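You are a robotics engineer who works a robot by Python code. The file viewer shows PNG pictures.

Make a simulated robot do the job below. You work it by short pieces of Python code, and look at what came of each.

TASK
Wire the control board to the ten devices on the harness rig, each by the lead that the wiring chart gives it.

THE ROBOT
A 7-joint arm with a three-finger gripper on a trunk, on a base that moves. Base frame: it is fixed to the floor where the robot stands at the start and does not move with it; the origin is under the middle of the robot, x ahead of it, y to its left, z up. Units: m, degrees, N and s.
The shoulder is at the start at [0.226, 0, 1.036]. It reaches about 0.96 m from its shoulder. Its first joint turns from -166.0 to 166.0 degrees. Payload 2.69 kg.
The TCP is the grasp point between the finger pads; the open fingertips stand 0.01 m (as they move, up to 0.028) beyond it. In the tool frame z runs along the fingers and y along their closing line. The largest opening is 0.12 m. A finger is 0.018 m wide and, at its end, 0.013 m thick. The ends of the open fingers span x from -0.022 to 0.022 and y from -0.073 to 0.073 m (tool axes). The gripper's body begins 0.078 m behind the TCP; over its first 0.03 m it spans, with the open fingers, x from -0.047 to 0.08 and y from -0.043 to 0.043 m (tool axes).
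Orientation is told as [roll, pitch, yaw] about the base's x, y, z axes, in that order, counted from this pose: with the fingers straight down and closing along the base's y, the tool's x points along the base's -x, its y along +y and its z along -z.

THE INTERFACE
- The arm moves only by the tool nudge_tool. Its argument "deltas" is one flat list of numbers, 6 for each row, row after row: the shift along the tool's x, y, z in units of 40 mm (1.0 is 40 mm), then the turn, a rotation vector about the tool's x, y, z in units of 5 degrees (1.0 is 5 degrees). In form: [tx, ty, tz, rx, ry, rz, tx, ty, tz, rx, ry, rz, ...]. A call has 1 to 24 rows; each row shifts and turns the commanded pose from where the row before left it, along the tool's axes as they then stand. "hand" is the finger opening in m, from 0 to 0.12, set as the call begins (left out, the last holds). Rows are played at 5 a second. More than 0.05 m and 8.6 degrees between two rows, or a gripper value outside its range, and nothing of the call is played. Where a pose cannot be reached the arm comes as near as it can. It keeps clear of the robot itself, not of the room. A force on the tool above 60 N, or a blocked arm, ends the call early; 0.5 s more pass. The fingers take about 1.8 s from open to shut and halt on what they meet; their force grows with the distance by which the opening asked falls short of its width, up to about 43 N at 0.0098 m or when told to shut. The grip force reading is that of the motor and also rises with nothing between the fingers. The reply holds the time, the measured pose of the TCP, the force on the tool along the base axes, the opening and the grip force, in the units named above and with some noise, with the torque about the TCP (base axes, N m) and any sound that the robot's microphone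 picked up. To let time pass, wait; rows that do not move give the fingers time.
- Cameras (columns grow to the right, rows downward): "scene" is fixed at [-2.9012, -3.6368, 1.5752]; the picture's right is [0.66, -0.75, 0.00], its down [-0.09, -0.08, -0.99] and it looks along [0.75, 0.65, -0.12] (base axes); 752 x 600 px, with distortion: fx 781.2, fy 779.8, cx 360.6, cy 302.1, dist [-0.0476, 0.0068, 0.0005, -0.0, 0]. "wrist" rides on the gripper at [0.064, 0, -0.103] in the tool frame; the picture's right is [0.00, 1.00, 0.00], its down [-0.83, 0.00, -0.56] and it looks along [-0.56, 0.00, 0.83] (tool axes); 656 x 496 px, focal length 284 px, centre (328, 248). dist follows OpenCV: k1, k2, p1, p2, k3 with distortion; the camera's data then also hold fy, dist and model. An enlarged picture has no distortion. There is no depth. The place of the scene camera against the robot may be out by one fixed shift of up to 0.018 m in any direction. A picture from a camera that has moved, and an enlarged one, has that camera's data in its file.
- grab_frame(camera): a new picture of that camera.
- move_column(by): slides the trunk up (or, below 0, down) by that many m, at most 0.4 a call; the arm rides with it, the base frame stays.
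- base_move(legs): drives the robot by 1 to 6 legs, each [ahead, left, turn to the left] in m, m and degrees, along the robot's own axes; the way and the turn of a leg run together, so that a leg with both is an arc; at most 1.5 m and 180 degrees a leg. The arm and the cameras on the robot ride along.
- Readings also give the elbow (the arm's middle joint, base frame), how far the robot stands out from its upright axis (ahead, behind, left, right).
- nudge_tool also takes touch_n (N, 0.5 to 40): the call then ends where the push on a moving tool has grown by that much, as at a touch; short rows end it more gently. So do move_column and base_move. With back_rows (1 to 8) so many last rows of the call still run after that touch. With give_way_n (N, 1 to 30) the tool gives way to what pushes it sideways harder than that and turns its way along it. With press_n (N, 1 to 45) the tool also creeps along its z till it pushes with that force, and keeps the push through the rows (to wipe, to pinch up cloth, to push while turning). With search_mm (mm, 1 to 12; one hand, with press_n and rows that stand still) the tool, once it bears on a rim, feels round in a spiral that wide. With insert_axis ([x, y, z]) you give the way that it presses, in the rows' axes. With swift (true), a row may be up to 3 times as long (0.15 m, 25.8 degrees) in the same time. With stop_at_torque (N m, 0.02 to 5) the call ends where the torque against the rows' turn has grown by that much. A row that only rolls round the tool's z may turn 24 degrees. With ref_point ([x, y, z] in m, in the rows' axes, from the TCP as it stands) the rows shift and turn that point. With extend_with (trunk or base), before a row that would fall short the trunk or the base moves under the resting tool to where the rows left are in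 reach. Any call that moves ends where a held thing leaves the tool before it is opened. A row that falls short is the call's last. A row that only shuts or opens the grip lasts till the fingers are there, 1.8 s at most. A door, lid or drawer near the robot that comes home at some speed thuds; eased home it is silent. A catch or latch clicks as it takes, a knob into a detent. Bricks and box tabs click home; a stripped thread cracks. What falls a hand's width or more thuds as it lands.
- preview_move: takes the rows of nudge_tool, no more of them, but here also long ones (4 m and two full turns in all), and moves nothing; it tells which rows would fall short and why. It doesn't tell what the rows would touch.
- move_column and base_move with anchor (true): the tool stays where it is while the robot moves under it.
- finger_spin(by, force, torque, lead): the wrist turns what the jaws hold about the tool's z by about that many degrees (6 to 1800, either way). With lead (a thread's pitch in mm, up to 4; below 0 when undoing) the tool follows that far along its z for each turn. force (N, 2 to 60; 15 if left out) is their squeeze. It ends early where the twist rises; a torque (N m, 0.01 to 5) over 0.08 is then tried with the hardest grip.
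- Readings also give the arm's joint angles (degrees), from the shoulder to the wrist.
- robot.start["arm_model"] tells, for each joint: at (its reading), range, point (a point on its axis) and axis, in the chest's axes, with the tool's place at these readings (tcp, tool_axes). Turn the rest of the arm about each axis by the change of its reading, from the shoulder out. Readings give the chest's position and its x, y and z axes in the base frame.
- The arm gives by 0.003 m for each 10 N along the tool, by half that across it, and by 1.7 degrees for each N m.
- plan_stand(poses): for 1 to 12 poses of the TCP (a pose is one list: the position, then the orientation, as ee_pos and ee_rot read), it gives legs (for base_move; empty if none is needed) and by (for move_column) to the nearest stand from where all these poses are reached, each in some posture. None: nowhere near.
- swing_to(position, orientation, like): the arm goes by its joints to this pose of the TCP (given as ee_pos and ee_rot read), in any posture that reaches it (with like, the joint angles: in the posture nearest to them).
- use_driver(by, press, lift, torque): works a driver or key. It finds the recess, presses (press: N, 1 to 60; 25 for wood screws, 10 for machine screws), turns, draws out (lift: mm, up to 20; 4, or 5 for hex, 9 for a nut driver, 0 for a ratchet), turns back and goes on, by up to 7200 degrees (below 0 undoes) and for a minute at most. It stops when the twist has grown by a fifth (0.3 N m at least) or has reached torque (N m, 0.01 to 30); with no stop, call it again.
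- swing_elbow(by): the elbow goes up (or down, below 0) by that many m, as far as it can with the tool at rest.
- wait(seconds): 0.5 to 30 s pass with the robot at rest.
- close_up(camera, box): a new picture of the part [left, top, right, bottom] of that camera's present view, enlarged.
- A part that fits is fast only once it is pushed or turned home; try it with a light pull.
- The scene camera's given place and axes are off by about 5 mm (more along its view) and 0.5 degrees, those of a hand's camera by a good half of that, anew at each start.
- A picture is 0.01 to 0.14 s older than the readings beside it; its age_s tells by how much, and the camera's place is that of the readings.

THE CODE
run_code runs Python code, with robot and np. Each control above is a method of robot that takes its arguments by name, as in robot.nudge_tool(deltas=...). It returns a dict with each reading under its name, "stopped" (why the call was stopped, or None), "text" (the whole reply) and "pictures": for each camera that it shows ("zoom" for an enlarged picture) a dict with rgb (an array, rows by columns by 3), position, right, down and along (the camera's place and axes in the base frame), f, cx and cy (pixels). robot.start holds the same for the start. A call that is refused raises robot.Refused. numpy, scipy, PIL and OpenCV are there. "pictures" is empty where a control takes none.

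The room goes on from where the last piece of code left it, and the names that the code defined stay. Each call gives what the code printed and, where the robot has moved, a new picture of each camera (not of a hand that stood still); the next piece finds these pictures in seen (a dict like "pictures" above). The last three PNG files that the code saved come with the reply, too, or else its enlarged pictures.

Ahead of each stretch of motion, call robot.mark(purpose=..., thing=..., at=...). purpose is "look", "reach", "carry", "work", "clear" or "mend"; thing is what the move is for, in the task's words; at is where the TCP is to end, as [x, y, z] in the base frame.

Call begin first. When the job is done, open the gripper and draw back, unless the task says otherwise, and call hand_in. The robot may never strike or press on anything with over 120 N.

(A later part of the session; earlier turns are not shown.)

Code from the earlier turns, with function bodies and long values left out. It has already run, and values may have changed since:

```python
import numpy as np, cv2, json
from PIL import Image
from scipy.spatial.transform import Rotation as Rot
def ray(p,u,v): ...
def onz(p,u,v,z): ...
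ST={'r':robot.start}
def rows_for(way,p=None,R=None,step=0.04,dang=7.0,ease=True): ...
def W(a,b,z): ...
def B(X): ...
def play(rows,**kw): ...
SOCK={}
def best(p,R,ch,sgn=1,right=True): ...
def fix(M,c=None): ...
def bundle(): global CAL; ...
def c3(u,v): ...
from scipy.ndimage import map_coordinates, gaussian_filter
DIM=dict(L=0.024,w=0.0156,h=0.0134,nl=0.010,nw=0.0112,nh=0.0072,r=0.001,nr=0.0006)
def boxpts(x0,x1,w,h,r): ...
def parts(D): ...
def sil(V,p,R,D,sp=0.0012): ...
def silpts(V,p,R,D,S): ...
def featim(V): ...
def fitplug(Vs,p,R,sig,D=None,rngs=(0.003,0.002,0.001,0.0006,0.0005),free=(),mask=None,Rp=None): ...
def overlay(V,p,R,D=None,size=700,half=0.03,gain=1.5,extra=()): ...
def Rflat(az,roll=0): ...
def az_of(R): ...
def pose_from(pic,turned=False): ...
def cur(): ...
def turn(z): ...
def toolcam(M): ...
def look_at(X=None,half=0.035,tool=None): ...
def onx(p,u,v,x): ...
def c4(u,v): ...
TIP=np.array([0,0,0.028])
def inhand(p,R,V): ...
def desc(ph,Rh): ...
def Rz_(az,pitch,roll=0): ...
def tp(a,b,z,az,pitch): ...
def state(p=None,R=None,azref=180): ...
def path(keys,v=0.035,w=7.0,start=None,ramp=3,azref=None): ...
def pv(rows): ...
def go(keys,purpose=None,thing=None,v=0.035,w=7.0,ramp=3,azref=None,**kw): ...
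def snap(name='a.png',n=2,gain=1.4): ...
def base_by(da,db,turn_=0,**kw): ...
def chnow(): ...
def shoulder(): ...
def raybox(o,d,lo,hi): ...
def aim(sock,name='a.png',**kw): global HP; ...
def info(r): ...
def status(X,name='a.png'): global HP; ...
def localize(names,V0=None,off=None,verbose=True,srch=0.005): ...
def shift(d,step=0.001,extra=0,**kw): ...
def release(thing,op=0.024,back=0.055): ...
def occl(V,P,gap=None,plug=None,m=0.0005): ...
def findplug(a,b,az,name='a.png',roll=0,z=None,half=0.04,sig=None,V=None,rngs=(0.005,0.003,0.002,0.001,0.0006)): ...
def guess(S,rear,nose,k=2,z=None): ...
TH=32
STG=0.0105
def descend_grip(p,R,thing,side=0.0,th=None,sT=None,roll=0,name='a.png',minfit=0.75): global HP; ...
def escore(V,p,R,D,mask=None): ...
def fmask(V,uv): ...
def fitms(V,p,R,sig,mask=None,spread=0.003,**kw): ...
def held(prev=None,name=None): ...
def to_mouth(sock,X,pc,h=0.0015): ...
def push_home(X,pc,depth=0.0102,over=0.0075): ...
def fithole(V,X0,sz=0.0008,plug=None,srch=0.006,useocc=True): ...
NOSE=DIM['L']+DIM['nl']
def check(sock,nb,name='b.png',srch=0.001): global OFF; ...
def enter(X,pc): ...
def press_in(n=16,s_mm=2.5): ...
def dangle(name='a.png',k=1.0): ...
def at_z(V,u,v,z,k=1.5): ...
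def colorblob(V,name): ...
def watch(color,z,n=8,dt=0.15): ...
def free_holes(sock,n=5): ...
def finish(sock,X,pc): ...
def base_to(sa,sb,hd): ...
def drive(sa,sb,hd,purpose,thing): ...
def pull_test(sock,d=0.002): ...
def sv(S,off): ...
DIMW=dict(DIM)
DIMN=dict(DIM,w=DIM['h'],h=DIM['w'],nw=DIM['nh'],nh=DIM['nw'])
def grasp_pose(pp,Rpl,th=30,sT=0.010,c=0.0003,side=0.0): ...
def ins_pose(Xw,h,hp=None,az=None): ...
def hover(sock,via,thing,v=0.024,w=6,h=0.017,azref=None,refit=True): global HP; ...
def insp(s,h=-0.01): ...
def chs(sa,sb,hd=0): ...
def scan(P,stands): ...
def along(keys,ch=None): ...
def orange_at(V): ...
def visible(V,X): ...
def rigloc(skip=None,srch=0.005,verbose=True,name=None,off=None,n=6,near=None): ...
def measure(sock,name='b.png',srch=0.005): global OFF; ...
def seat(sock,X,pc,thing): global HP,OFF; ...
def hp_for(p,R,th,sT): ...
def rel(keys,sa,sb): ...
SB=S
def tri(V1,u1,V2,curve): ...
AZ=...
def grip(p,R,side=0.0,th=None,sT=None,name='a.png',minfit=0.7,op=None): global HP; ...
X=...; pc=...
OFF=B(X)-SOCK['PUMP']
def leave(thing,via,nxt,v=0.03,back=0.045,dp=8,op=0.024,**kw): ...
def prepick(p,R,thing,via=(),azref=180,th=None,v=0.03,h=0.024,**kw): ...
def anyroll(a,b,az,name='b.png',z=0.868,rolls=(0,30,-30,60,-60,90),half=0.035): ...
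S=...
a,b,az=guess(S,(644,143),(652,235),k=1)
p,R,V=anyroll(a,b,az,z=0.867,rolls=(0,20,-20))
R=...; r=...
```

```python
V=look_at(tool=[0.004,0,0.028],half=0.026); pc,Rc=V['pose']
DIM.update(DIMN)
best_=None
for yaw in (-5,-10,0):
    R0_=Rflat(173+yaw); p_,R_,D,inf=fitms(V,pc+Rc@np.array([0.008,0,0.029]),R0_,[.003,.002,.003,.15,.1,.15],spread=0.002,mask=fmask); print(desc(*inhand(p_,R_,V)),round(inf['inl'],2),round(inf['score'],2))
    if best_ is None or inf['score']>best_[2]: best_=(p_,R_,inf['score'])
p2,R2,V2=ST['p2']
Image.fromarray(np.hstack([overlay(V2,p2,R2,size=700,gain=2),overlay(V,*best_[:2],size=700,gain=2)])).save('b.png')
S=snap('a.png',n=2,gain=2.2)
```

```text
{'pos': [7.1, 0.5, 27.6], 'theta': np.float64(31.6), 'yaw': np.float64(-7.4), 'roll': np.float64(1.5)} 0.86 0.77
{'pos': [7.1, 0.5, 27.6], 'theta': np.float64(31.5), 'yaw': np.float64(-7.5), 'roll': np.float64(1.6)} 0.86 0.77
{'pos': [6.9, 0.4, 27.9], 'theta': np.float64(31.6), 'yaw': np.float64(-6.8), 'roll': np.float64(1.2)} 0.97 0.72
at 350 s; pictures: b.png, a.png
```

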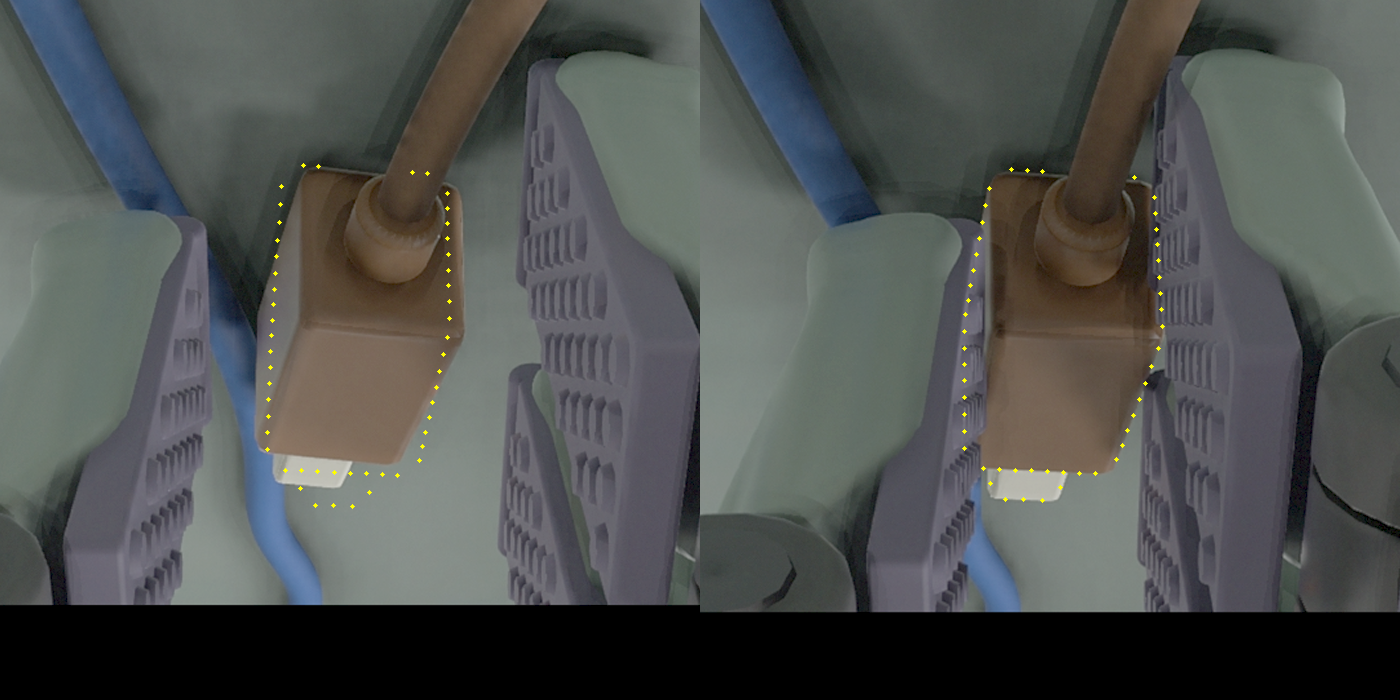

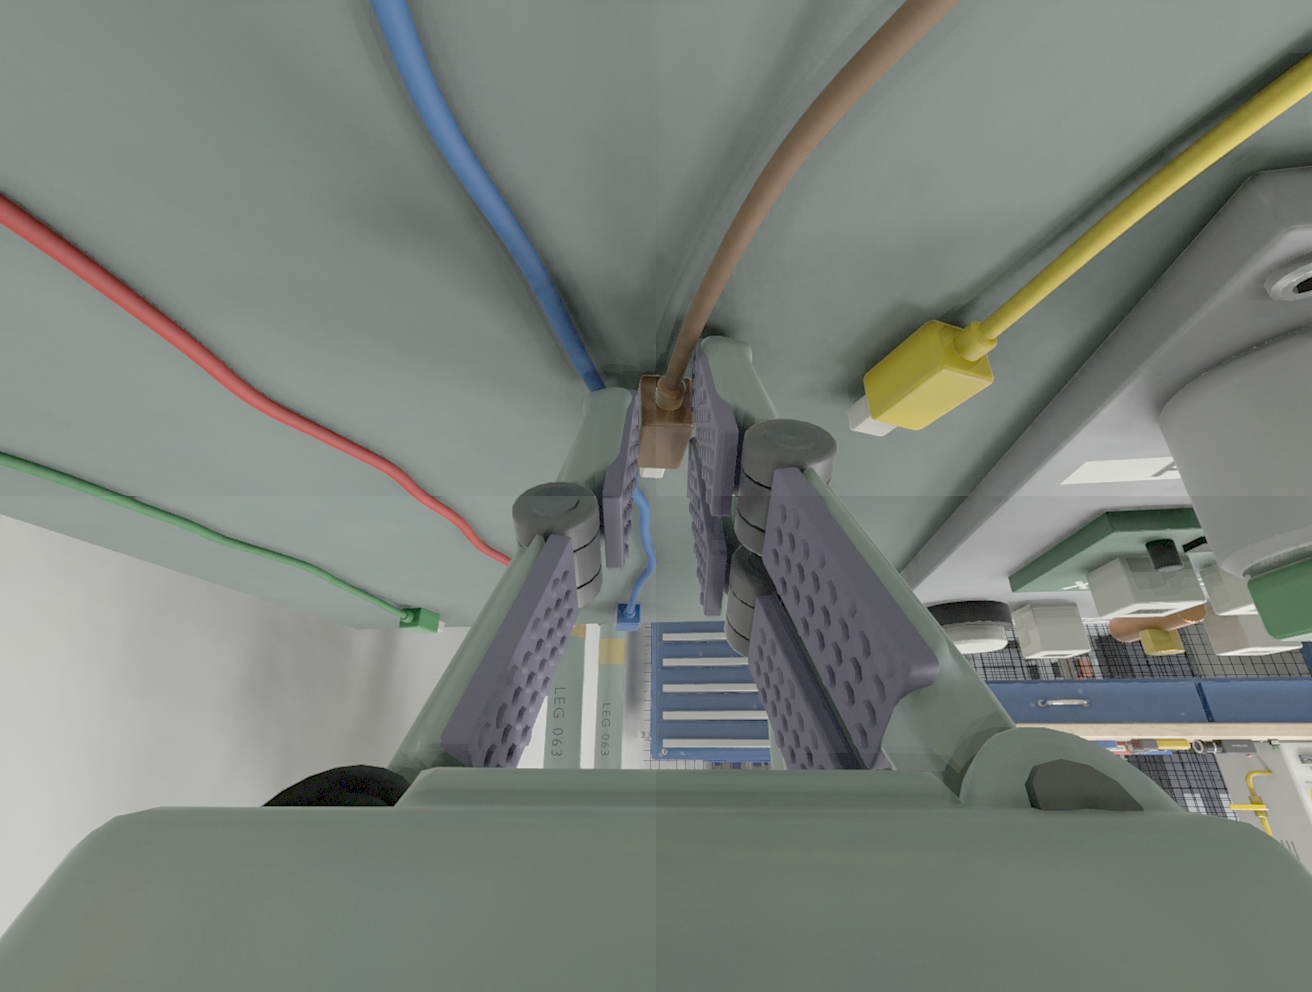

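```python
p,R=best_[:2]; print(B(p),az_of(R))
Rn=Rflat(az_of(R)-1)
for th in (32,38):
    hp,gp=hp_for(p,Rn,th,0.0105); print(th,desc(*hp),'pick now',best(*gp,chnow()))
    PP={'hov':ins_pose(W(*(SOCK['X3']+OFF)),0.03,hp,90),'in':ins_pose(W(*(SOCK['X3']+OFF)),-0.012,hp,90)}
    scan(PP,[(0.366,0.12,0),(0.3,0.15,0),(0.25,0.15,0),(0.2,0.15,0),(0.15,0.15,0),(0.1,0.15,0)])
print(ST['r']['text'])
# left wall
print([B(onz(SB,u,v,0.8605)).round(3) for u,v in ((0,480),(200,392))])
```

```text
[0.83249751 0.06679532 0.86921619] 165.16900847299382
32 {'pos': [10.5, -0.0, 25.0], 'theta': np.float64(32.0), 'yaw': np.float64(-0.0), 'roll': np.float64(-0.0)} pick now (np.float64(7.317597148890641), array([ 48.33202359, 103.08296914, -97.43851802,  78.64963656, -52.32454803, 107.68240285,  48.18962523]))
(0.366, 0.12, 0) [('hov', -2, [80, 114, -90, 131, -112, 117, 132]), ('in', 0, [78, 112, -97, 132, -116, 115, 137])]
(0.3, 0.15, 0) [('hov', 0, [75, 110, -93, 117, -120, 115, 124]), ('in', 1, [21, 33, -7, 118, 122, 114, 31])]
(0.25, 0.15, 0) [('hov', 2, [68, 109, -95, 108, -121, 113, 121]), ('in', 3, [19, 38, -7, 108, 123, 112, 37])]
(0.2, 0.15, 0) [('hov', 4, [60, 108, -98, 97, -122, 111, 117]), ('in', 6, [17, 43, -7, 98, 124, 109, 42])]
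(0.15, 0.15, 0) [('hov', 6, [15, 53, -6, 85, 124, 109, 44]), ('in', 8, [53, 105, -104, 86, -125, 107, 116])]
(0.1, 0.15, 0) [('hov', 10, [14, 60, -6, 71, 126, 105, 51]), ('in', 14, [10, 56, 0, 72, 122, 101, 53])]
38 {'pos': [11.3, 0.0, 25.4], 'theta': np.float64(38.0), 'yaw': np.float64(-0.0), 'roll': np.float64(0.0)} pick now (np.float64(5.488553418913327), array([  43.71380742,  107.51144658, -107.93249428,   72.34618567,  -42.75691914,  108.2520095 ,   41.88871079]))
(0.366, 0.12, 0) [('hov', -2, [83, 110, -85, 129, -110, 117, 129]), ('in', 0, [81, 109, -92, 131, -113, 115, 133])]
(0.3, 0.15, 0) [('hov', 2, [76, 111, -91, 116, -114, 111, 122]), ('in', 4, [75, 109, -96, 117, -116, 109, 126])]
(0.25, 0.15, 0) [('hov', 2, [69, 111, -94, 106, -115, 110, 119]), ('in', 5, [68, 108, -98, 107, -117, 108, 123])]
(0.2, 0.15, 0) [('hov', 4, [62, 106, -93, 95, -120, 111, 114]), ('in', 6, [62, 104, -97, 97, -122, 109, 117])]
(0.15, 0.15, 0) [('hov', 7, [54, 106, -96, 83, -121, 108, 110]), ('in', 9, [54, 103, -99, 84, -123, 106, 113])]
(0.1, 0.15, 0) [('hov', 8, [12, 63, -1, 69, 127, 107, 50]), ('in', 11, [46, 102, -101, 70, -124, 103, 108])]
time_s: 350.1
ee_pos: [0.8214, -0.1987, 0.8956]
ee_rot: [0.1, -31.8, 154.3]
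wrist_force: [-0.5, -0.8, 2.5]
mean force: [0.08, -0.63, 1.83]
moment: [0.0, 0.04, 0.02]
finger_gap: 0.0143
grip_force: 38.4
joint angles: [45.1, 105.0, -100.5, 77.1, -53.2, 108.6, 39.8]
elbow: [0.5774, -0.2935, 1.1276]
joints allow a turn about the tool's z of: [140.0, -210.0]
trunk travel left (down, up): [-0.616, -0.002]
robot x, y, heading: [0.1713, 0.0702, -17.2]
stands out: [0.887, 0.306, 0.306, 0.306]
chest position: [0.2883, 0.0297, 1.0383]
chest axes: [[0.9532, -0.3023, 0.0001], [0.3023, 0.9532, 0.0], [-0.0001, 0.0, 1.0]]
[array([1.141, 0.2  , 0.86 ]), array([1.138, 0.038, 0.86 ])]
at 350 s; pictures: none, as the robot has not moved
```

```python
hp,gp=hp_for(p,Rn,38,0.0105)
ya,yb,yaz=guess(S,(966,350),(868,420),k=1); print('yellow',ya,yb,yaz)
PP={'hov':ins_pose(W(*(SOCK['X3']+OFF)),0.03,hp,90),'in':ins_pose(W(*(SOCK['X3']+OFF)),-0.012,hp,90),'ypre':tp(ya-0.01,yb+0.004,0.9,yaz,-32),'ypick':tp(ya-0.01,yb+0.004,0.872,yaz,-32),'X1':insp('X1',-0.012),'X1h':insp('X1',0.03)}
scan(PP,[(0.29,0.13,0),(0.3,0.14,0),(0.28,0.14,0),(0.27,0.12,0)])
k3=[tuple(state(*PP['hov'],90)),tuple(state(*PP['in'],90))]
for st in((0.29,0.14),(0.25,0.13),(0.2,0.13)):
    KK=[(0.83,0.065,0.92,165,-28),(0.84,0.03,1.0,150,15),(0.83,-0.03,1.07,130,45)]+rel([(0.73,-0.14,1.0,98,53)]+k3,*st)
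    print(st,pv(path(KK,0.028,6,azref=150)[0]))
```

```text
yellow 0.8412887581398879 -0.0011562366143097469 150.6637096770923
(0.29, 0.13, 0) [('hov', 2, [73, 111, -91, 115, -113, 113, 124]), ('in', 4, [72, 108, -96, 116, -116, 111, 127]), ('ypre', 3, [35, 109, -122, 42, -37, 112, 33]), ('ypick', 6, [35, 107, -122, 44, -38, 109, 33]), ('X1', 6, [70, 24, -21, 141, -130, 104, -9]), ('X1h', 7, [122, 103, -84, 140, -107, 30, 35])]
(0.3, 0.14, 0) [('hov', 2, [76, 111, -90, 117, -113, 113, 123]), ('in', 4, [74, 109, -95, 118, -116, 111, 127]), ('ypre', 3, [37, 110, -121, 46, -37, 111, 33]), ('ypick', 5, [39, 107, -117, 48, -42, 110, 34]), ('X1', 7, [74, 24, -22, 140, -128, 104, -9]), ('X1h', 8, [125, 103, -84, 139, -103, 28, 30])]
(0.28, 0.14, 0) [('hov', 2, [73, 111, -91, 113, -114, 112, 122]), ('in', 5, [72, 108, -96, 114, -116, 110, 126]), ('ypre', 2, [28, 110, -139, 34, -25, 113, 25]), ('ypick', 4, [30, 108, -134, 36, -30, 111, 26]), ('X1', 9, [71, 25, -22, 138, -130, 102, -9]), ('X1h', 10, [120, 99, -83, 137, -106, 33, 32])]
(0.27, 0.12, 0) [('hov', 1, [69, 110, -91, 112, -113, 114, 124]), ('in', 3, [68, 108, -96, 113, -116, 112, 127]), ('ypre', 1, [24, 110, -144, 31, -21, 114, 25]), ('ypick', 4, [26, 108, -139, 33, -26, 111, 26]), ('X1', 7, [65, 24, -20, 140, -134, 103, -8]), ('X1h', 8, [118, 103, -84, 139, -112, 32, 41])]
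(0.29, 0.14) every row is in reach
(0.25, 0.13) every row is in reach
(0.2, 0.13) every row is in reach
at 350 s; pictures: scene, wrist
```

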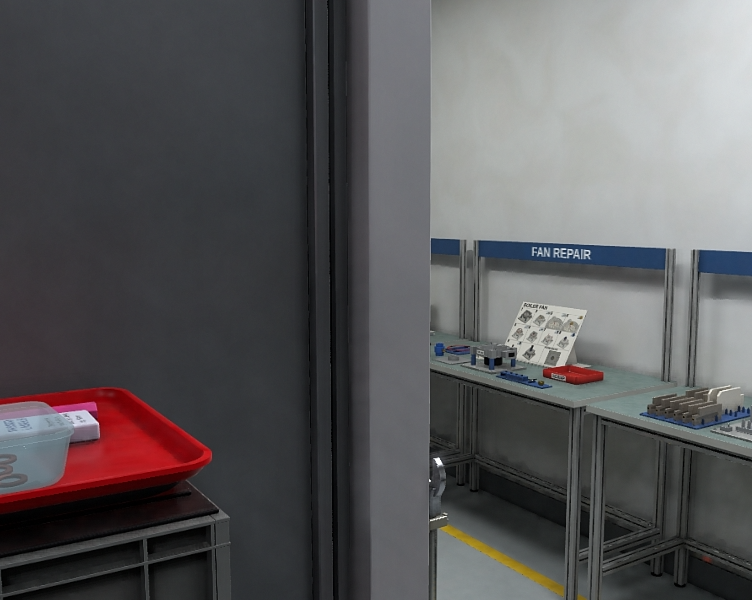

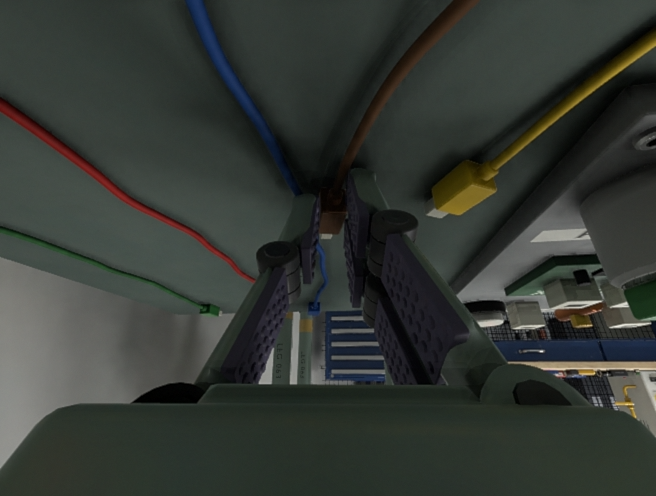

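```python
def whichside(p,R,half=0.026):
    """fit the plug between the open fingers both ways; returns (p,R,dim,V)"""
    V=look_at(tool=[0.004,0,0.028],half=half); out=[]; D0=dict(DIM)
    for Dd in (DIMW,DIMN):
        DIM.update(Dd)
        for dy in (0,-8,8):
            try: p_,R_,D,inf=fitms(V,p,Rflat(az_of(R)+dy),[.003,.003,.002,.12,.03,.15],mask=fmask,spread=0.004)
            except Exception as e: continue
            out.append((inf['score']*inf['inl'],p_,R_,Dd))
    out.sort(key=lambda x:-x[0]); s,p_,R_,Dd=out[0]; DIM.update(Dd)
    print('side','narrow' if Dd is DIMN else 'wide',round(s,2),'other',round(max(o[0] for o in out if o[3] is not Dd),2),desc(*inhand(p_,R_,V)),'az',az_of(R_).round(1))
    return p_,R_,V
g,Rg=grasp_pose(p,Rn,th=37,sT=0.011,c=0)
robot.mark(purpose='mend',thing='brown lead, second plug',at=g.round(4).tolist())
r=play(np.zeros((1,6)),hand=0.025)
p,R,V=whichside(p,R)
pc,Rc=V['pose']; zc=(pc+Rc@np.array([0.022,0,0.028]))[2]
g,Rg=grasp_pose(p,R,th=37,sT=0.011,c=0); g=g+[0,0,zc+0.0008-(g+Rg@np.array([0.022,0,0.028]))[2]]
print('tip move',(1000*B(g+Rg@TIP-pc-Rc@TIP)).round(1),np.degrees(Rot.from_matrix(Rc.T@Rg).magnitude()))
Image.fromarray(overlay(V,p,R,size=700,gain=2)).save('a.png')
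```

```text
side narrow 0.79 other 0.51 {'pos': [8.3, 0.5, 26.5], 'theta': np.float64(29.0), 'yaw': np.float64(-9.4), 'roll': np.float64(0.5)} az 163.2
tip move [-2.8  1.6  2.4] 10.787274557951367
at 351 s; pictures: scene, wrist, a.png
```

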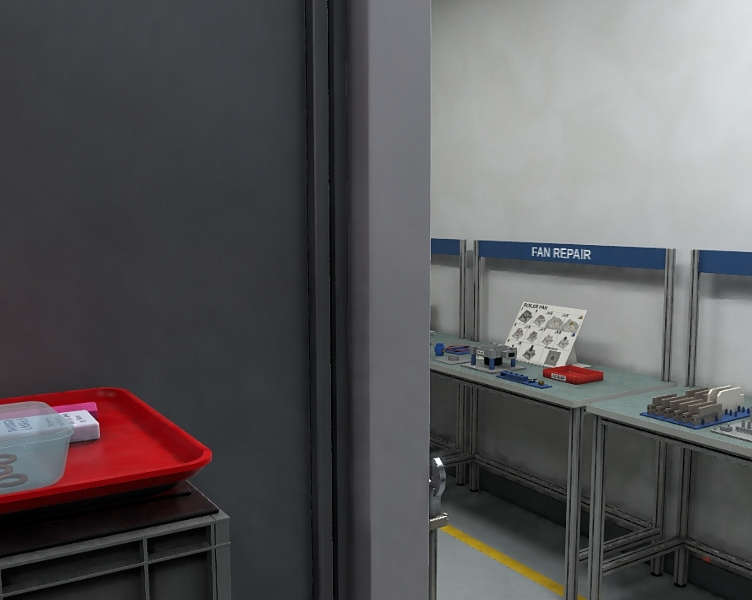

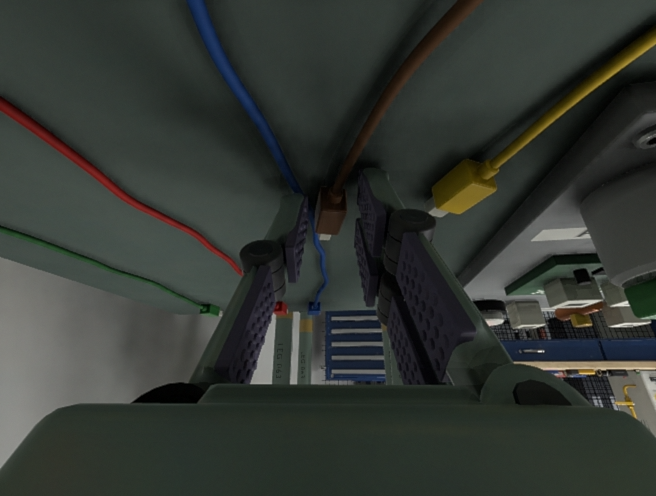

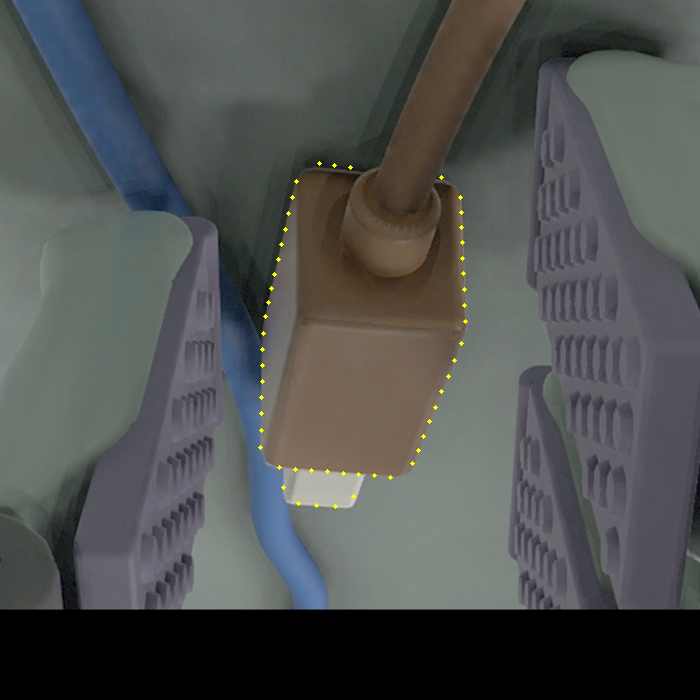

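```python
g=g+Rflat(az_of(R))[:,0]*0.0008
r=play(np.vstack([rows_for([(g+[0,0,0.0005],Rg,0.003),(g-[0,0,0.0005],Rg,0.001)],pc,Rc,dang=2.2),np.zeros((2,6))])); print(info(r))
p,R,V=whichside(p,R); ph,Rh=inhand(p,R,V); d=desc(ph,Rh); im=overlay(V,p,R,size=600,gain=2)
if d['pos'][0]>=10.4 and d['pos'][2]<28.5 and abs(d['yaw'])<4 and abs(d['pos'][1])<3:
    r=play(np.zeros((1,6)),hand=0.004); print(info(r))
    t_=np.arctan2(Rh[2,0],-Rh[0,0]); ph[1]=-0.0003; HP=(ph,np.c_[[-np.cos(t_),0,np.sin(t_)],[0,1,0],[-np.sin(t_),0,-np.cos(t_)]]); HP=held(name='b.png')
Image.fromarray(im).save('a.png')
```

```text
({'time_s': 352.7, 'wrist_force': [-0.2, -1.4, 3.2], 'mean force': [-0.2, -0.73, 2.38], 'moment': [-0.08, 0.09, 0.01], 'finger_gap': 0.0243, 'grip_force': 0.1}, [])
side narrow 0.77 other 0.49 {'pos': [13.8, 0.5, 23.0], 'theta': np.float64(35.0), 'yaw': np.float64(0.1), 'roll': np.float64(0.1)} az 163.2
({'time_s': 353.7, 'wrist_force': [0.0, -0.8, 0.9], 'mean force': [-0.17, -0.62, 2.11], 'moment': [-0.06, 0.0, -0.04], 'finger_gap': 0.0139, 'grip_force': 38.7}, [])
in hand {'pos': [12.8, -0.5, 23.6], 'theta': np.float64(35.0), 'yaw': np.float64(0.6), 'roll': np.float64(0.5)} 0.9 0.68
at 354 s; pictures: scene, wrist, b.png, a.png
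```

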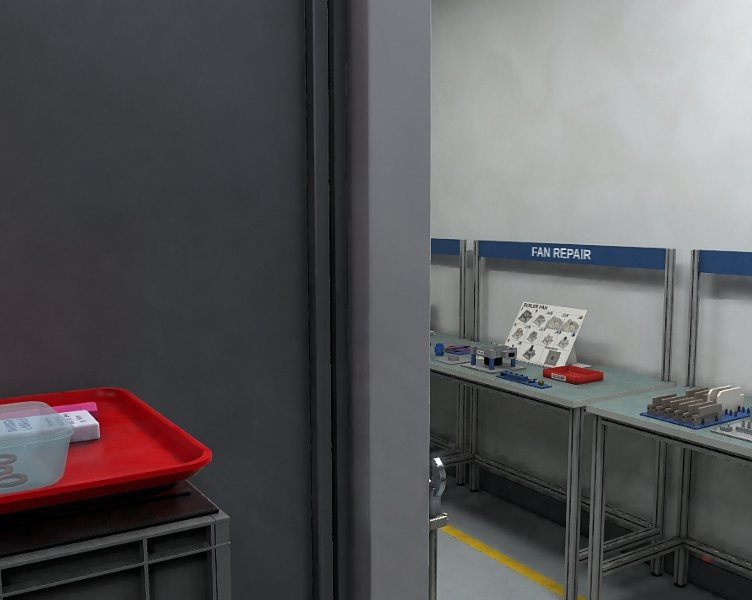

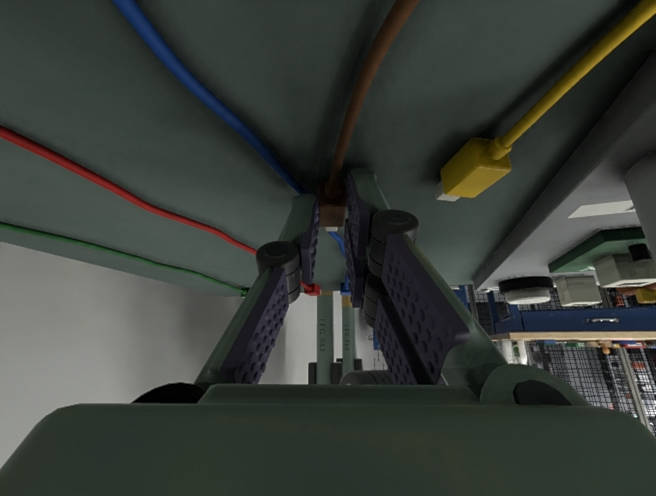

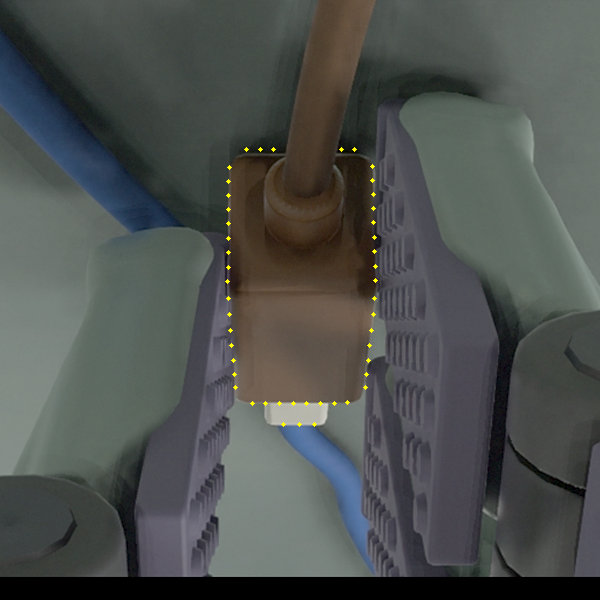

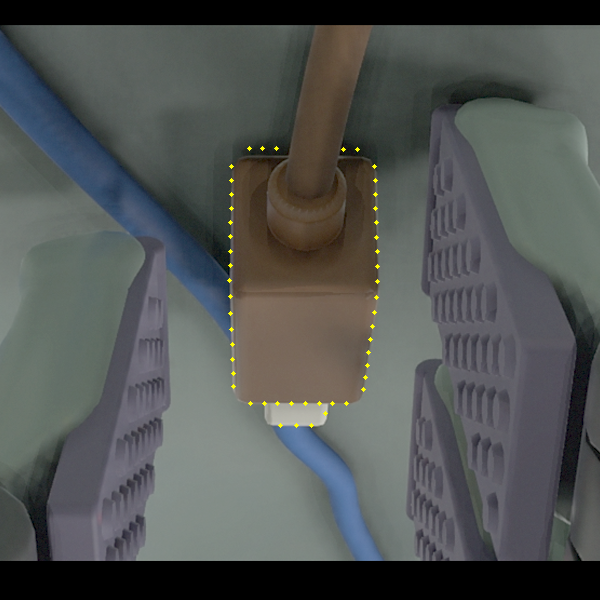

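```python
AZ=90
K=[(0.827,0.068,0.915,163,-30),(0.84,0.04,1.0,152,10),(0.845,-0.06,1.15,130,48)]
along(K)
r=go(K,'carry','brown lead, second plug to X3',v=0.028,w=6,azref=150)
if r is not None:
    r=drive(0.29,0.135,0,'carry','brown lead, second plug to X3')
    S=snap('a.png',n=2); HP=held(name='b.png')
    o=rigloc(None,near=SOCK['X3'],srch=0.008)
```

```text
(0.827, 0.068, 0.915, 163, -30) 5 [49, 106, -94, 78, -51, 110, 50]
(0.84, 0.04, 1.0, 152, 10) 9 [63, 103, -66, 106, -80, 106, 74]
(0.845, -0.06, 1.15, 130, 48) -1 [70, 114, -58, 113, -105, 113, 87]
18 rows; t 357.7 tip [  0.8437  -0.0581   1.1484 130.0282  47.8666] F [-0.3, -0.3, 0.5] gap 0.0139 40.7 q [73.6, 118.2, -60.0, 112.8, -101.1, 107.2, 88.3]  []
base [0.0982, 0.1055, -18.6] t 359.9 shoulder [0.287 0.131 1.039] tip [  0.7616  -0.0578   1.1482 129.0441  47.886 ] 
in hand {'pos': [12.1, -0.5, 23.9], 'theta': np.float64(36.8), 'yaw': np.float64(1.0), 'roll': np.float64(-0.3)} 0.96 0.78
offset mm [-1.4 -1.5  2.5] sd/0.1mm [0.11 0.17 0.29] [('X4', 1.0, 0.21), ('X5', 1.0, 0.32), ('FLOW SENSOR', 0.97, 0.3), ('X6', 0.72, 0.21), ('RETURN SENSOR', 0.89, 0.35)]
at 360 s; pictures: scene, wrist, a.png, b.png
```

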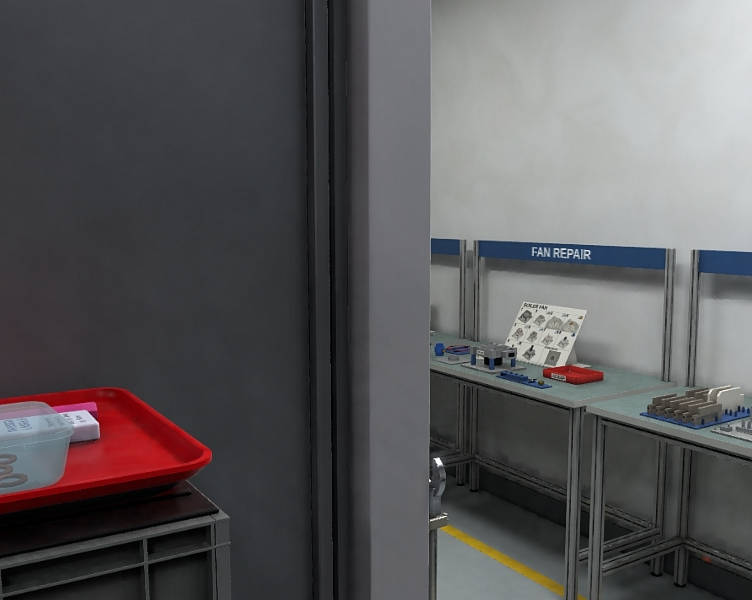

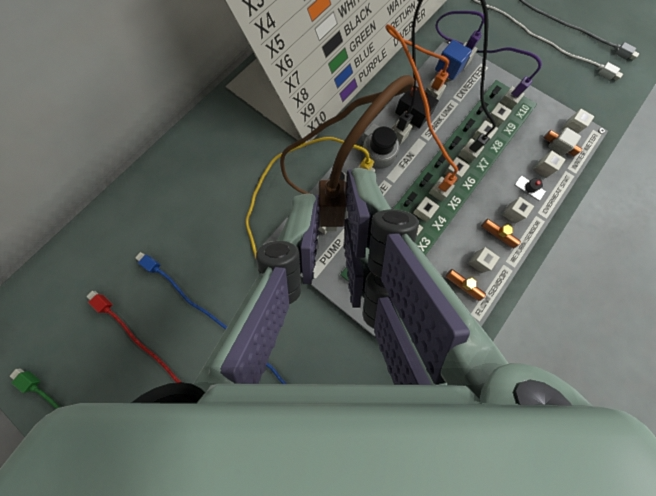

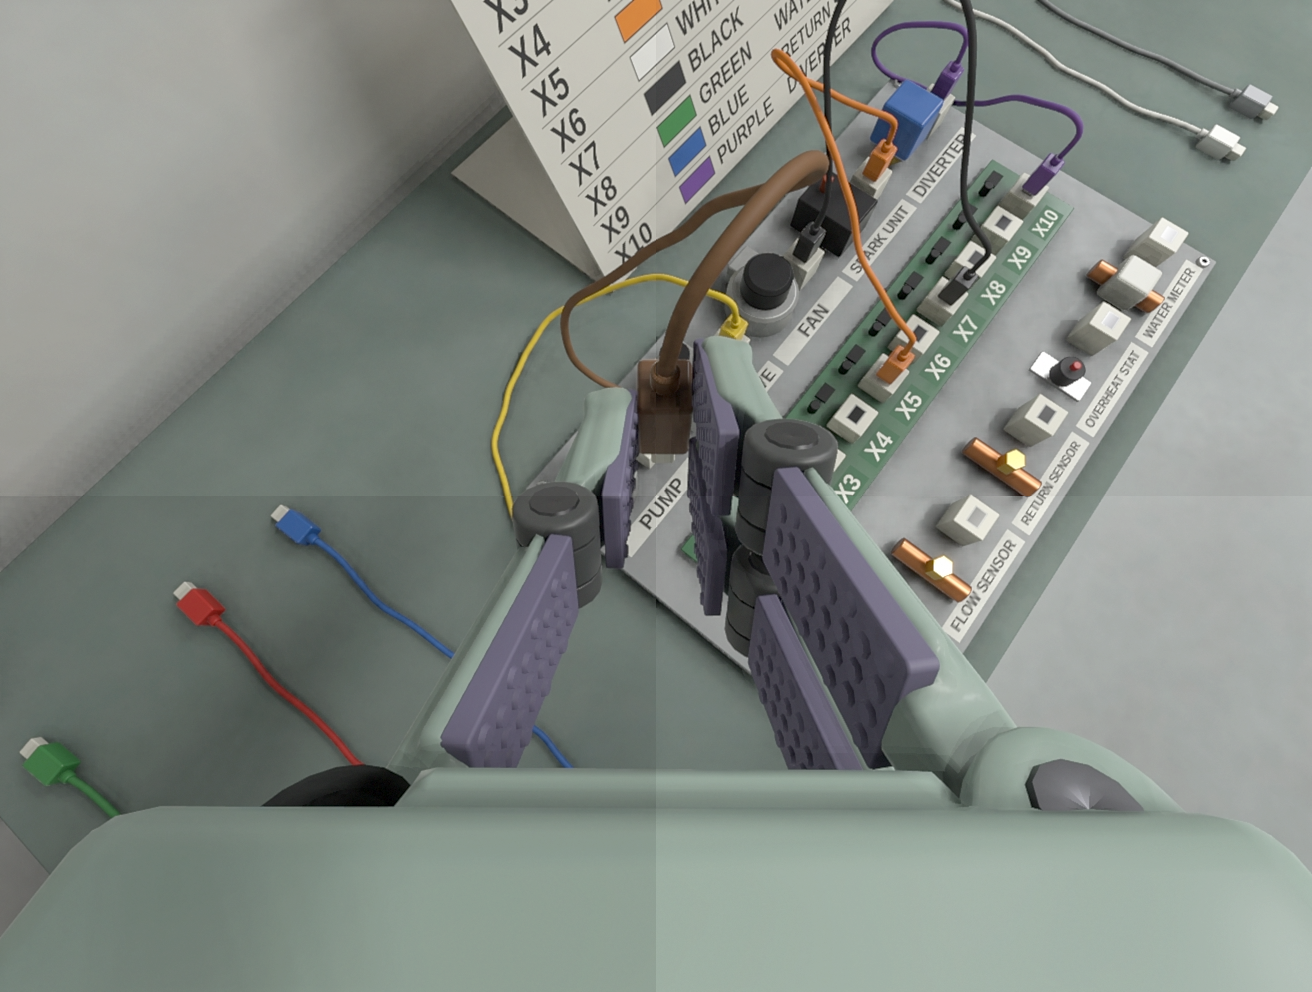

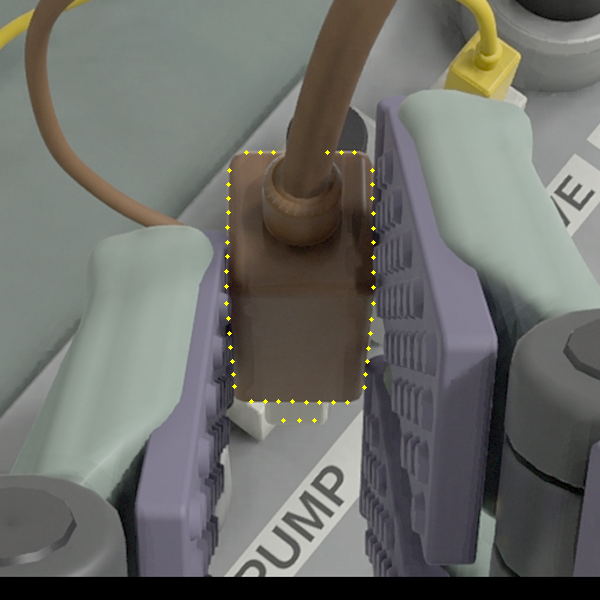

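```python
OFF=np.array([-0.002,-0.001,-0.0005])
r=hover('X3',[(0.74,-0.14,1.07,112,52),(0.722,-0.172,1.0,97,54)],'brown lead, second plug to X3',azref=120,refit=False)
if r is not None:
    S=snap('a.png',n=2)
    X,pc=measure('X3')
```

```text
13 rows; t 362.8 tip [ 0.7165 -0.1818  0.9385 90.837  52.9363] F [-0.1, -0.3, -0.4] gap 0.0139 41.4 q [71.6, 110.6, -93.6, 115.4, -114.2, 112.1, 125.8]  []
offset mm [-1.5 -0.6 -3. ] sd/0.1mm [0.06 0.06 0.09] [('X5', 0.96, 0.74), ('FLOW SENSOR', 0.99, 0.44), ('GAS VALVE', 0.74, 0.91), ('X6', 0.64, 0.27), ('PUMP', 0.97, 0.71), ('PRESSURE SWITCH', 1.0, 0.54)]
in hand {'pos': [12.6, -0.5, 22.6], 'theta': np.float64(37.3), 'yaw': np.float64(0.7), 'roll': np.float64(-0.3)} 0.86 | hole [ 0.7167 -0.186   0.898 ] vs map [-1.  -0.3 -3. ] fit 0.67 | nose-hole mm [ 0.1  0.8 20.5] axis [-0.008 -0.005 -1.   ]
at 363 s; pictures: scene, wrist, a.png, b.png
```

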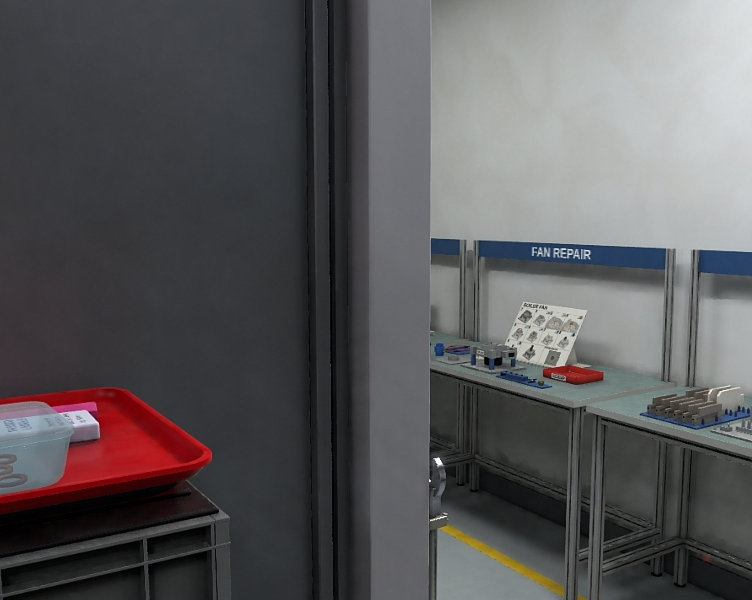

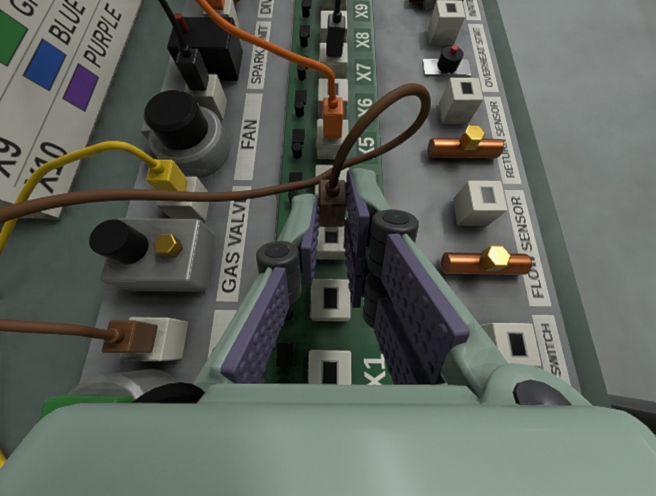

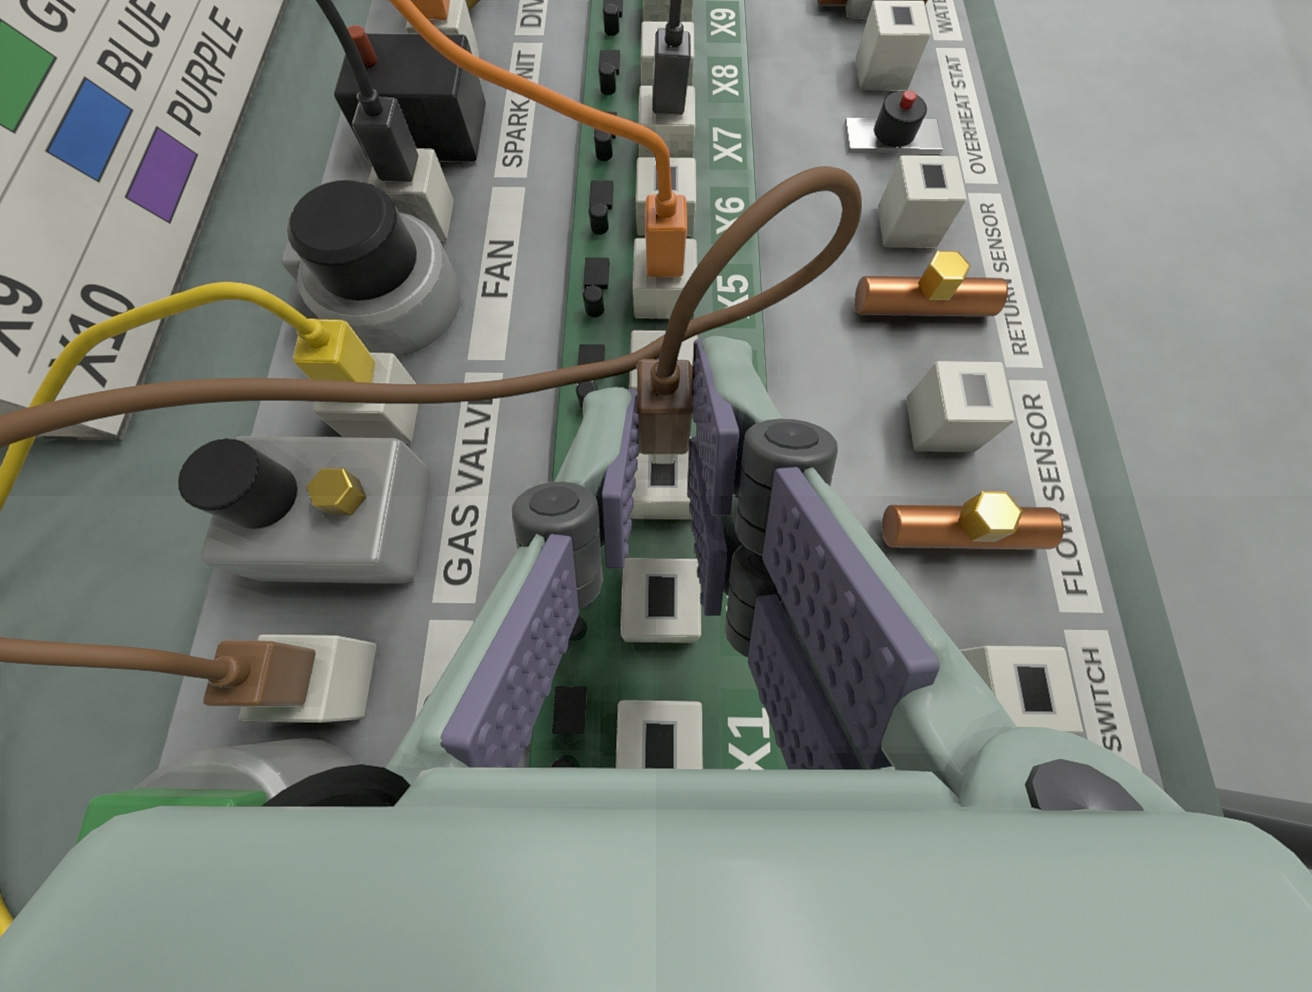

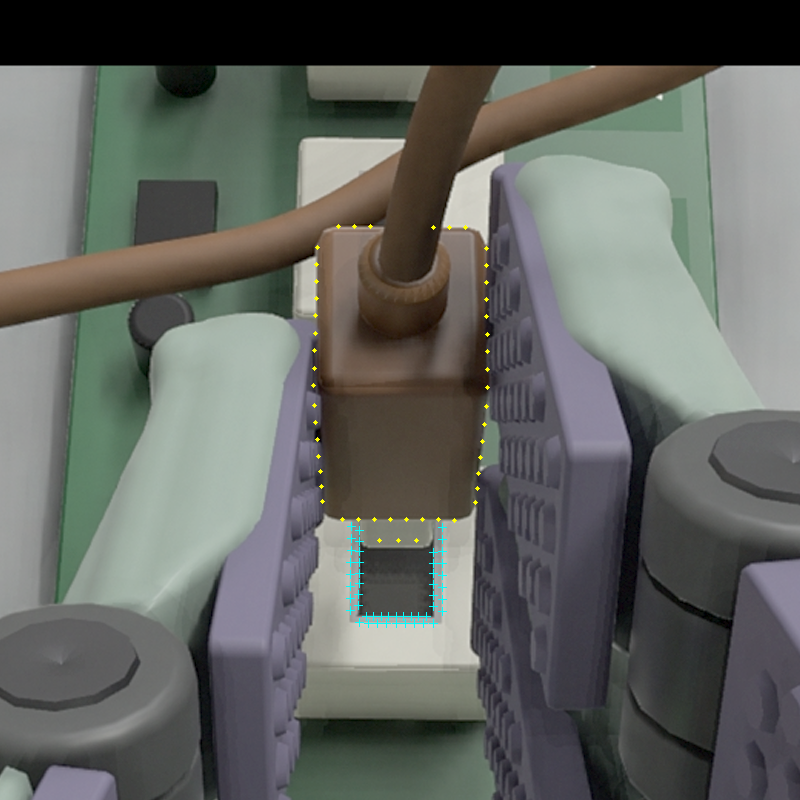

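```python
def width_depth(V,u,v,nrm,dia=0.0044,rg=40):
    t=np.linspace(-rg,rg,8*rg+1); P=np.array([u,v])+t[:,None]*np.array(nrm)/np.linalg.norm(nrm)
    a=np.stack([map_coordinates(V['rgb'][...,c].astype(float),[P[:,1]-.5,P[:,0]-.5],order=1) for c in range(3)],1)
    m=(a[:,0]-a[:,1])/(a.sum(1)+1)>0.045; i=len(t)//2
    if not m[i]: return None
    l=i; h=i
    while l>0 and m[l-1]: l-=1
    while h<len(t)-1 and m[h+1]: h+=1
    return t[h]-t[l]
S4=snap('a.png',n=4)
for (u,v),nr in (((670,345),(1,0.2)),((740,225),(1,1)),((850,205),(1,0)),((770,295),(1,1.6)),((590,372),(0.2,1)),((450,392),(0,1)),((200,390),(0,1)),((40,418),(0.3,1)),((180,663),(0.2,-1))):
    w=width_depth(S4,2*u,2*v,nr)
    if w:
        d=ray(S4,2*u,2*v); d=d/(d@S4['along']); c=np.array([2*u-S4['cx'],2*v-S4['cy']])/S4['f']; n_=np.array(nr)/np.linalg.norm(nr); k=np.sqrt(1+(c@n_)**2)
        print((u,v),round(w,1),B(S4['position']+d*0.0044*S4['f']*k/w).round(3))
V=look_at(tool=[0.004,0,0.028],half=0.028); pc_,Rc=V['pose']; ims=[]
for x,z,th in ((11.5,25.5,35),(10.5,27.5,34),(12.3,23.5,36)):
    t_=np.radians(th); Rh=np.c_[[-np.cos(t_),0,np.sin(t_)],[0,1,0],[-np.sin(t_),0,-np.cos(t_)]]
    p,R,D,inf=fitplug([V],pc_+Rc@np.array([x,-0.4,z])/1000,Rc@Rh,[.003,.0005,.003,.02,.15,.02],rngs=(0.0008,0.0006,0.0005)); print(desc(*inhand(p,R,V)),round(inf['inl'],2),round(escore(V,p,R,DIM,None),2)); ims.append(overlay(V,p,R,size=520,gain=1.6,half=0.022))
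Image.fromarray(np.hstack(ims)).save('a.png')
```

```text
(670, 345) 56.0 [ 0.717 -0.168  0.994]
(740, 225) 44.8 [ 0.703 -0.206  0.98 ]
(850, 205) 39.2 [ 0.674 -0.227  0.966]
(770, 295) 31.8 [ 0.688 -0.223  0.938]
(590, 372) 35.0 [ 0.736 -0.194  0.942]
(450, 392) 38.2 [ 0.767 -0.182  0.953]
(200, 390) 47.8 [ 0.804 -0.168  0.976]
(40, 418) 71.8 [ 0.801 -0.149  1.002]
(180, 663) 42.5 [ 0.826 -0.12   0.936]
{'pos': [12.1, -0.4, 24.4], 'theta': np.float64(35.7), 'yaw': np.float64(0.5), 'roll': np.float64(0.4)} 0.8 0.89
{'pos': [11.9, -0.4, 25.2], 'theta': np.float64(34.8), 'yaw': np.float64(0.5), 'roll': np.float64(0.7)} 0.82 0.9
{'pos': [12.3, -0.5, 23.4], 'theta': np.float64(36.8), 'yaw': np.float64(0.5), 'roll': np.float64(0.2)} 0.86 0.85
at 363 s; pictures: a.png
```

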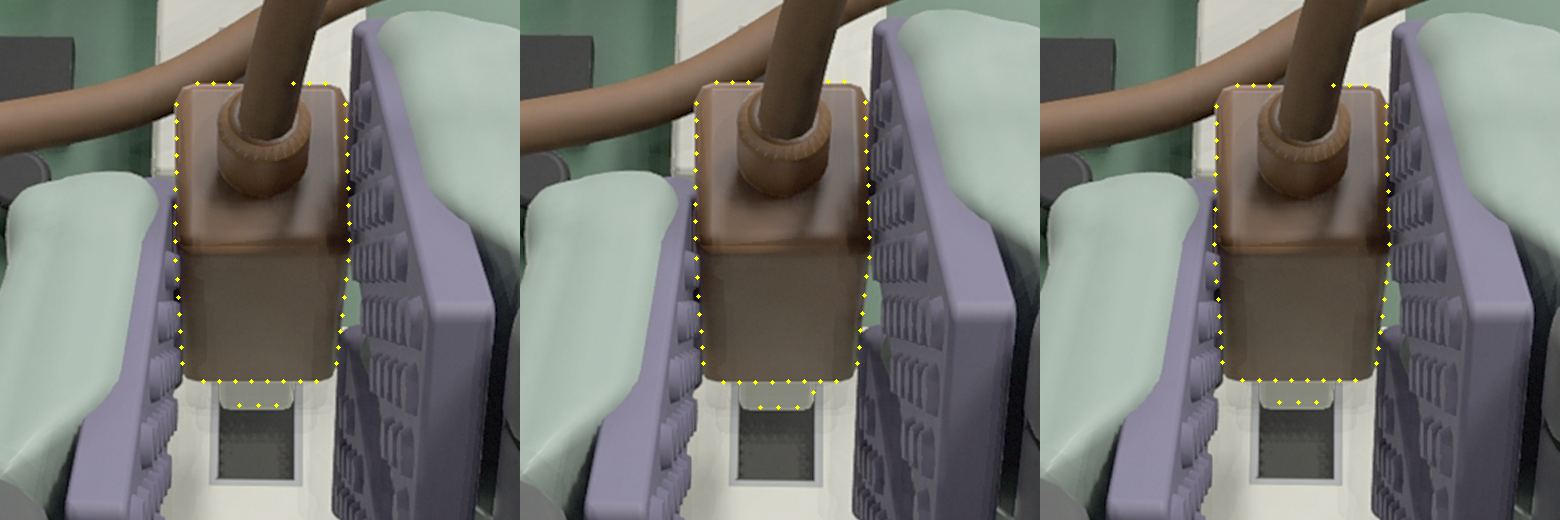

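```python
def mkhp(x,z,th,y=-0.35):
    t_=np.radians(th); return np.array([x,y,z])/1000,np.c_[[-np.cos(t_),0,np.sin(t_)],[0,1,0],[-np.sin(t_),0,-np.cos(t_)]]
def aim(sock,name='a.png',**kw):
    global HP
    V=look_at(tool=[-0.006,0,0.036],half=0.034); pc,Rc=V['pose']; ph,Rh=HP
    p,R,D,inf=fitplug([V],pc+Rc@ph,Rc@Rh,[.001,.0005,.001,.02,.03,.02],rngs=(0.001,0.0006,0.0005)); HP=inhand(p,R,V)
    X,q,pts=fithole(V,W(*(SOCK[sock]+OFF)),plug=(p,R),**kw)
    tipw=p+R[:,0]*NOSE
    Image.fromarray(overlay(V,p+0,R,size=800,half=0.034,gain=1.6,extra=pts)).save(name)
    print('in hand',desc(*HP),round(inf['inl'],2),'| hole',B(X).round(4),'vs map',(1000*(B(X)-SOCK[sock])).round(1),'fit',round(q,2),'| nose-hole mm',(1000*B(tipw-X)).round(1),'axis',B(R[:,0]).round(3))
    return X,(pc,Rc)
HP=mkhp(11.6,26,34.3)
X,pc=measure('X3')
print(seat('X3',X,pc,'brown lead into X3'))
```

```text
offset mm [-1.5 -0.6 -3. ] sd/0.1mm [0.06 0.06 0.09] [('X5', 0.96, 0.74), ('FLOW SENSOR', 1.0, 0.45), ('GAS VALVE', 0.74, 0.92), ('X6', 0.67, 0.26), ('PUMP', 0.96, 0.73), ('PRESSURE SWITCH', 1.0, 0.55)]
in hand {'pos': [11.9, -0.5, 25.5], 'theta': np.float64(34.4), 'yaw': np.float64(0.6), 'roll': np.float64(0.4)} 0.87 | hole [ 0.7167 -0.186   0.898 ] vs map [-1.  -0.3 -3. ] fit 0.67 | nose-hole mm [ 0.   0.6 18.2] axis [-0.008  0.047 -0.999]
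offset mm [-1.9 -1.1 -3.9] sd/0.1mm [0.06 0.06 0.08] [('X5', 0.96, 0.85), ('FLOW SENSOR', 1.0, 0.41), ('GAS VALVE', 0.77, 0.82), ('X6', 0.56, 0.26), ('PUMP', 0.97, 0.78), ('PRESSURE SWITCH', 1.0, 0.75)]
in hand {'pos': [11.9, -0.4, 25.5], 'theta': np.float64(34.2), 'yaw': np.float64(0.7), 'roll': np.float64(0.6)} 0.88 | hole [ 0.7165 -0.1865  0.8971] vs map [-1.2 -0.8 -3.9] fit 0.44 | nose-hole mm [0.6 0.7 6.3] axis [-0.015  0.003 -1.   ]
mouth F [-0.5, -0.2, 1.9] 
({'time_s': 369.0, 'wrist_force': [-1.2, 2.0, 3.2], 'mean force': [0.53, 1.39, 7.91], 'moment': [0.04, 0.04, -0.02], 'finger_gap': 0.0139, 'grip_force': 41.2, 'stopped': 'stopped in row 3: it sank and bears again, or is held from two sides; the commanded pose is now the measured one'}, ['the tool went since the first touch: [0.0005, 0.0023, -0.0095]', 'heard: snap', 'stopped in row 3: it sank and bears again, or is held from two sides; the commanded pose is now the measured one']) moved [  0.5   2.3 -11.1]
pull: force [-0.59, 1.26, -9.11] gap 0.0139 []
SEATED X3
True
at 370 s; pictures: scene, wrist, b.png, c.png
```

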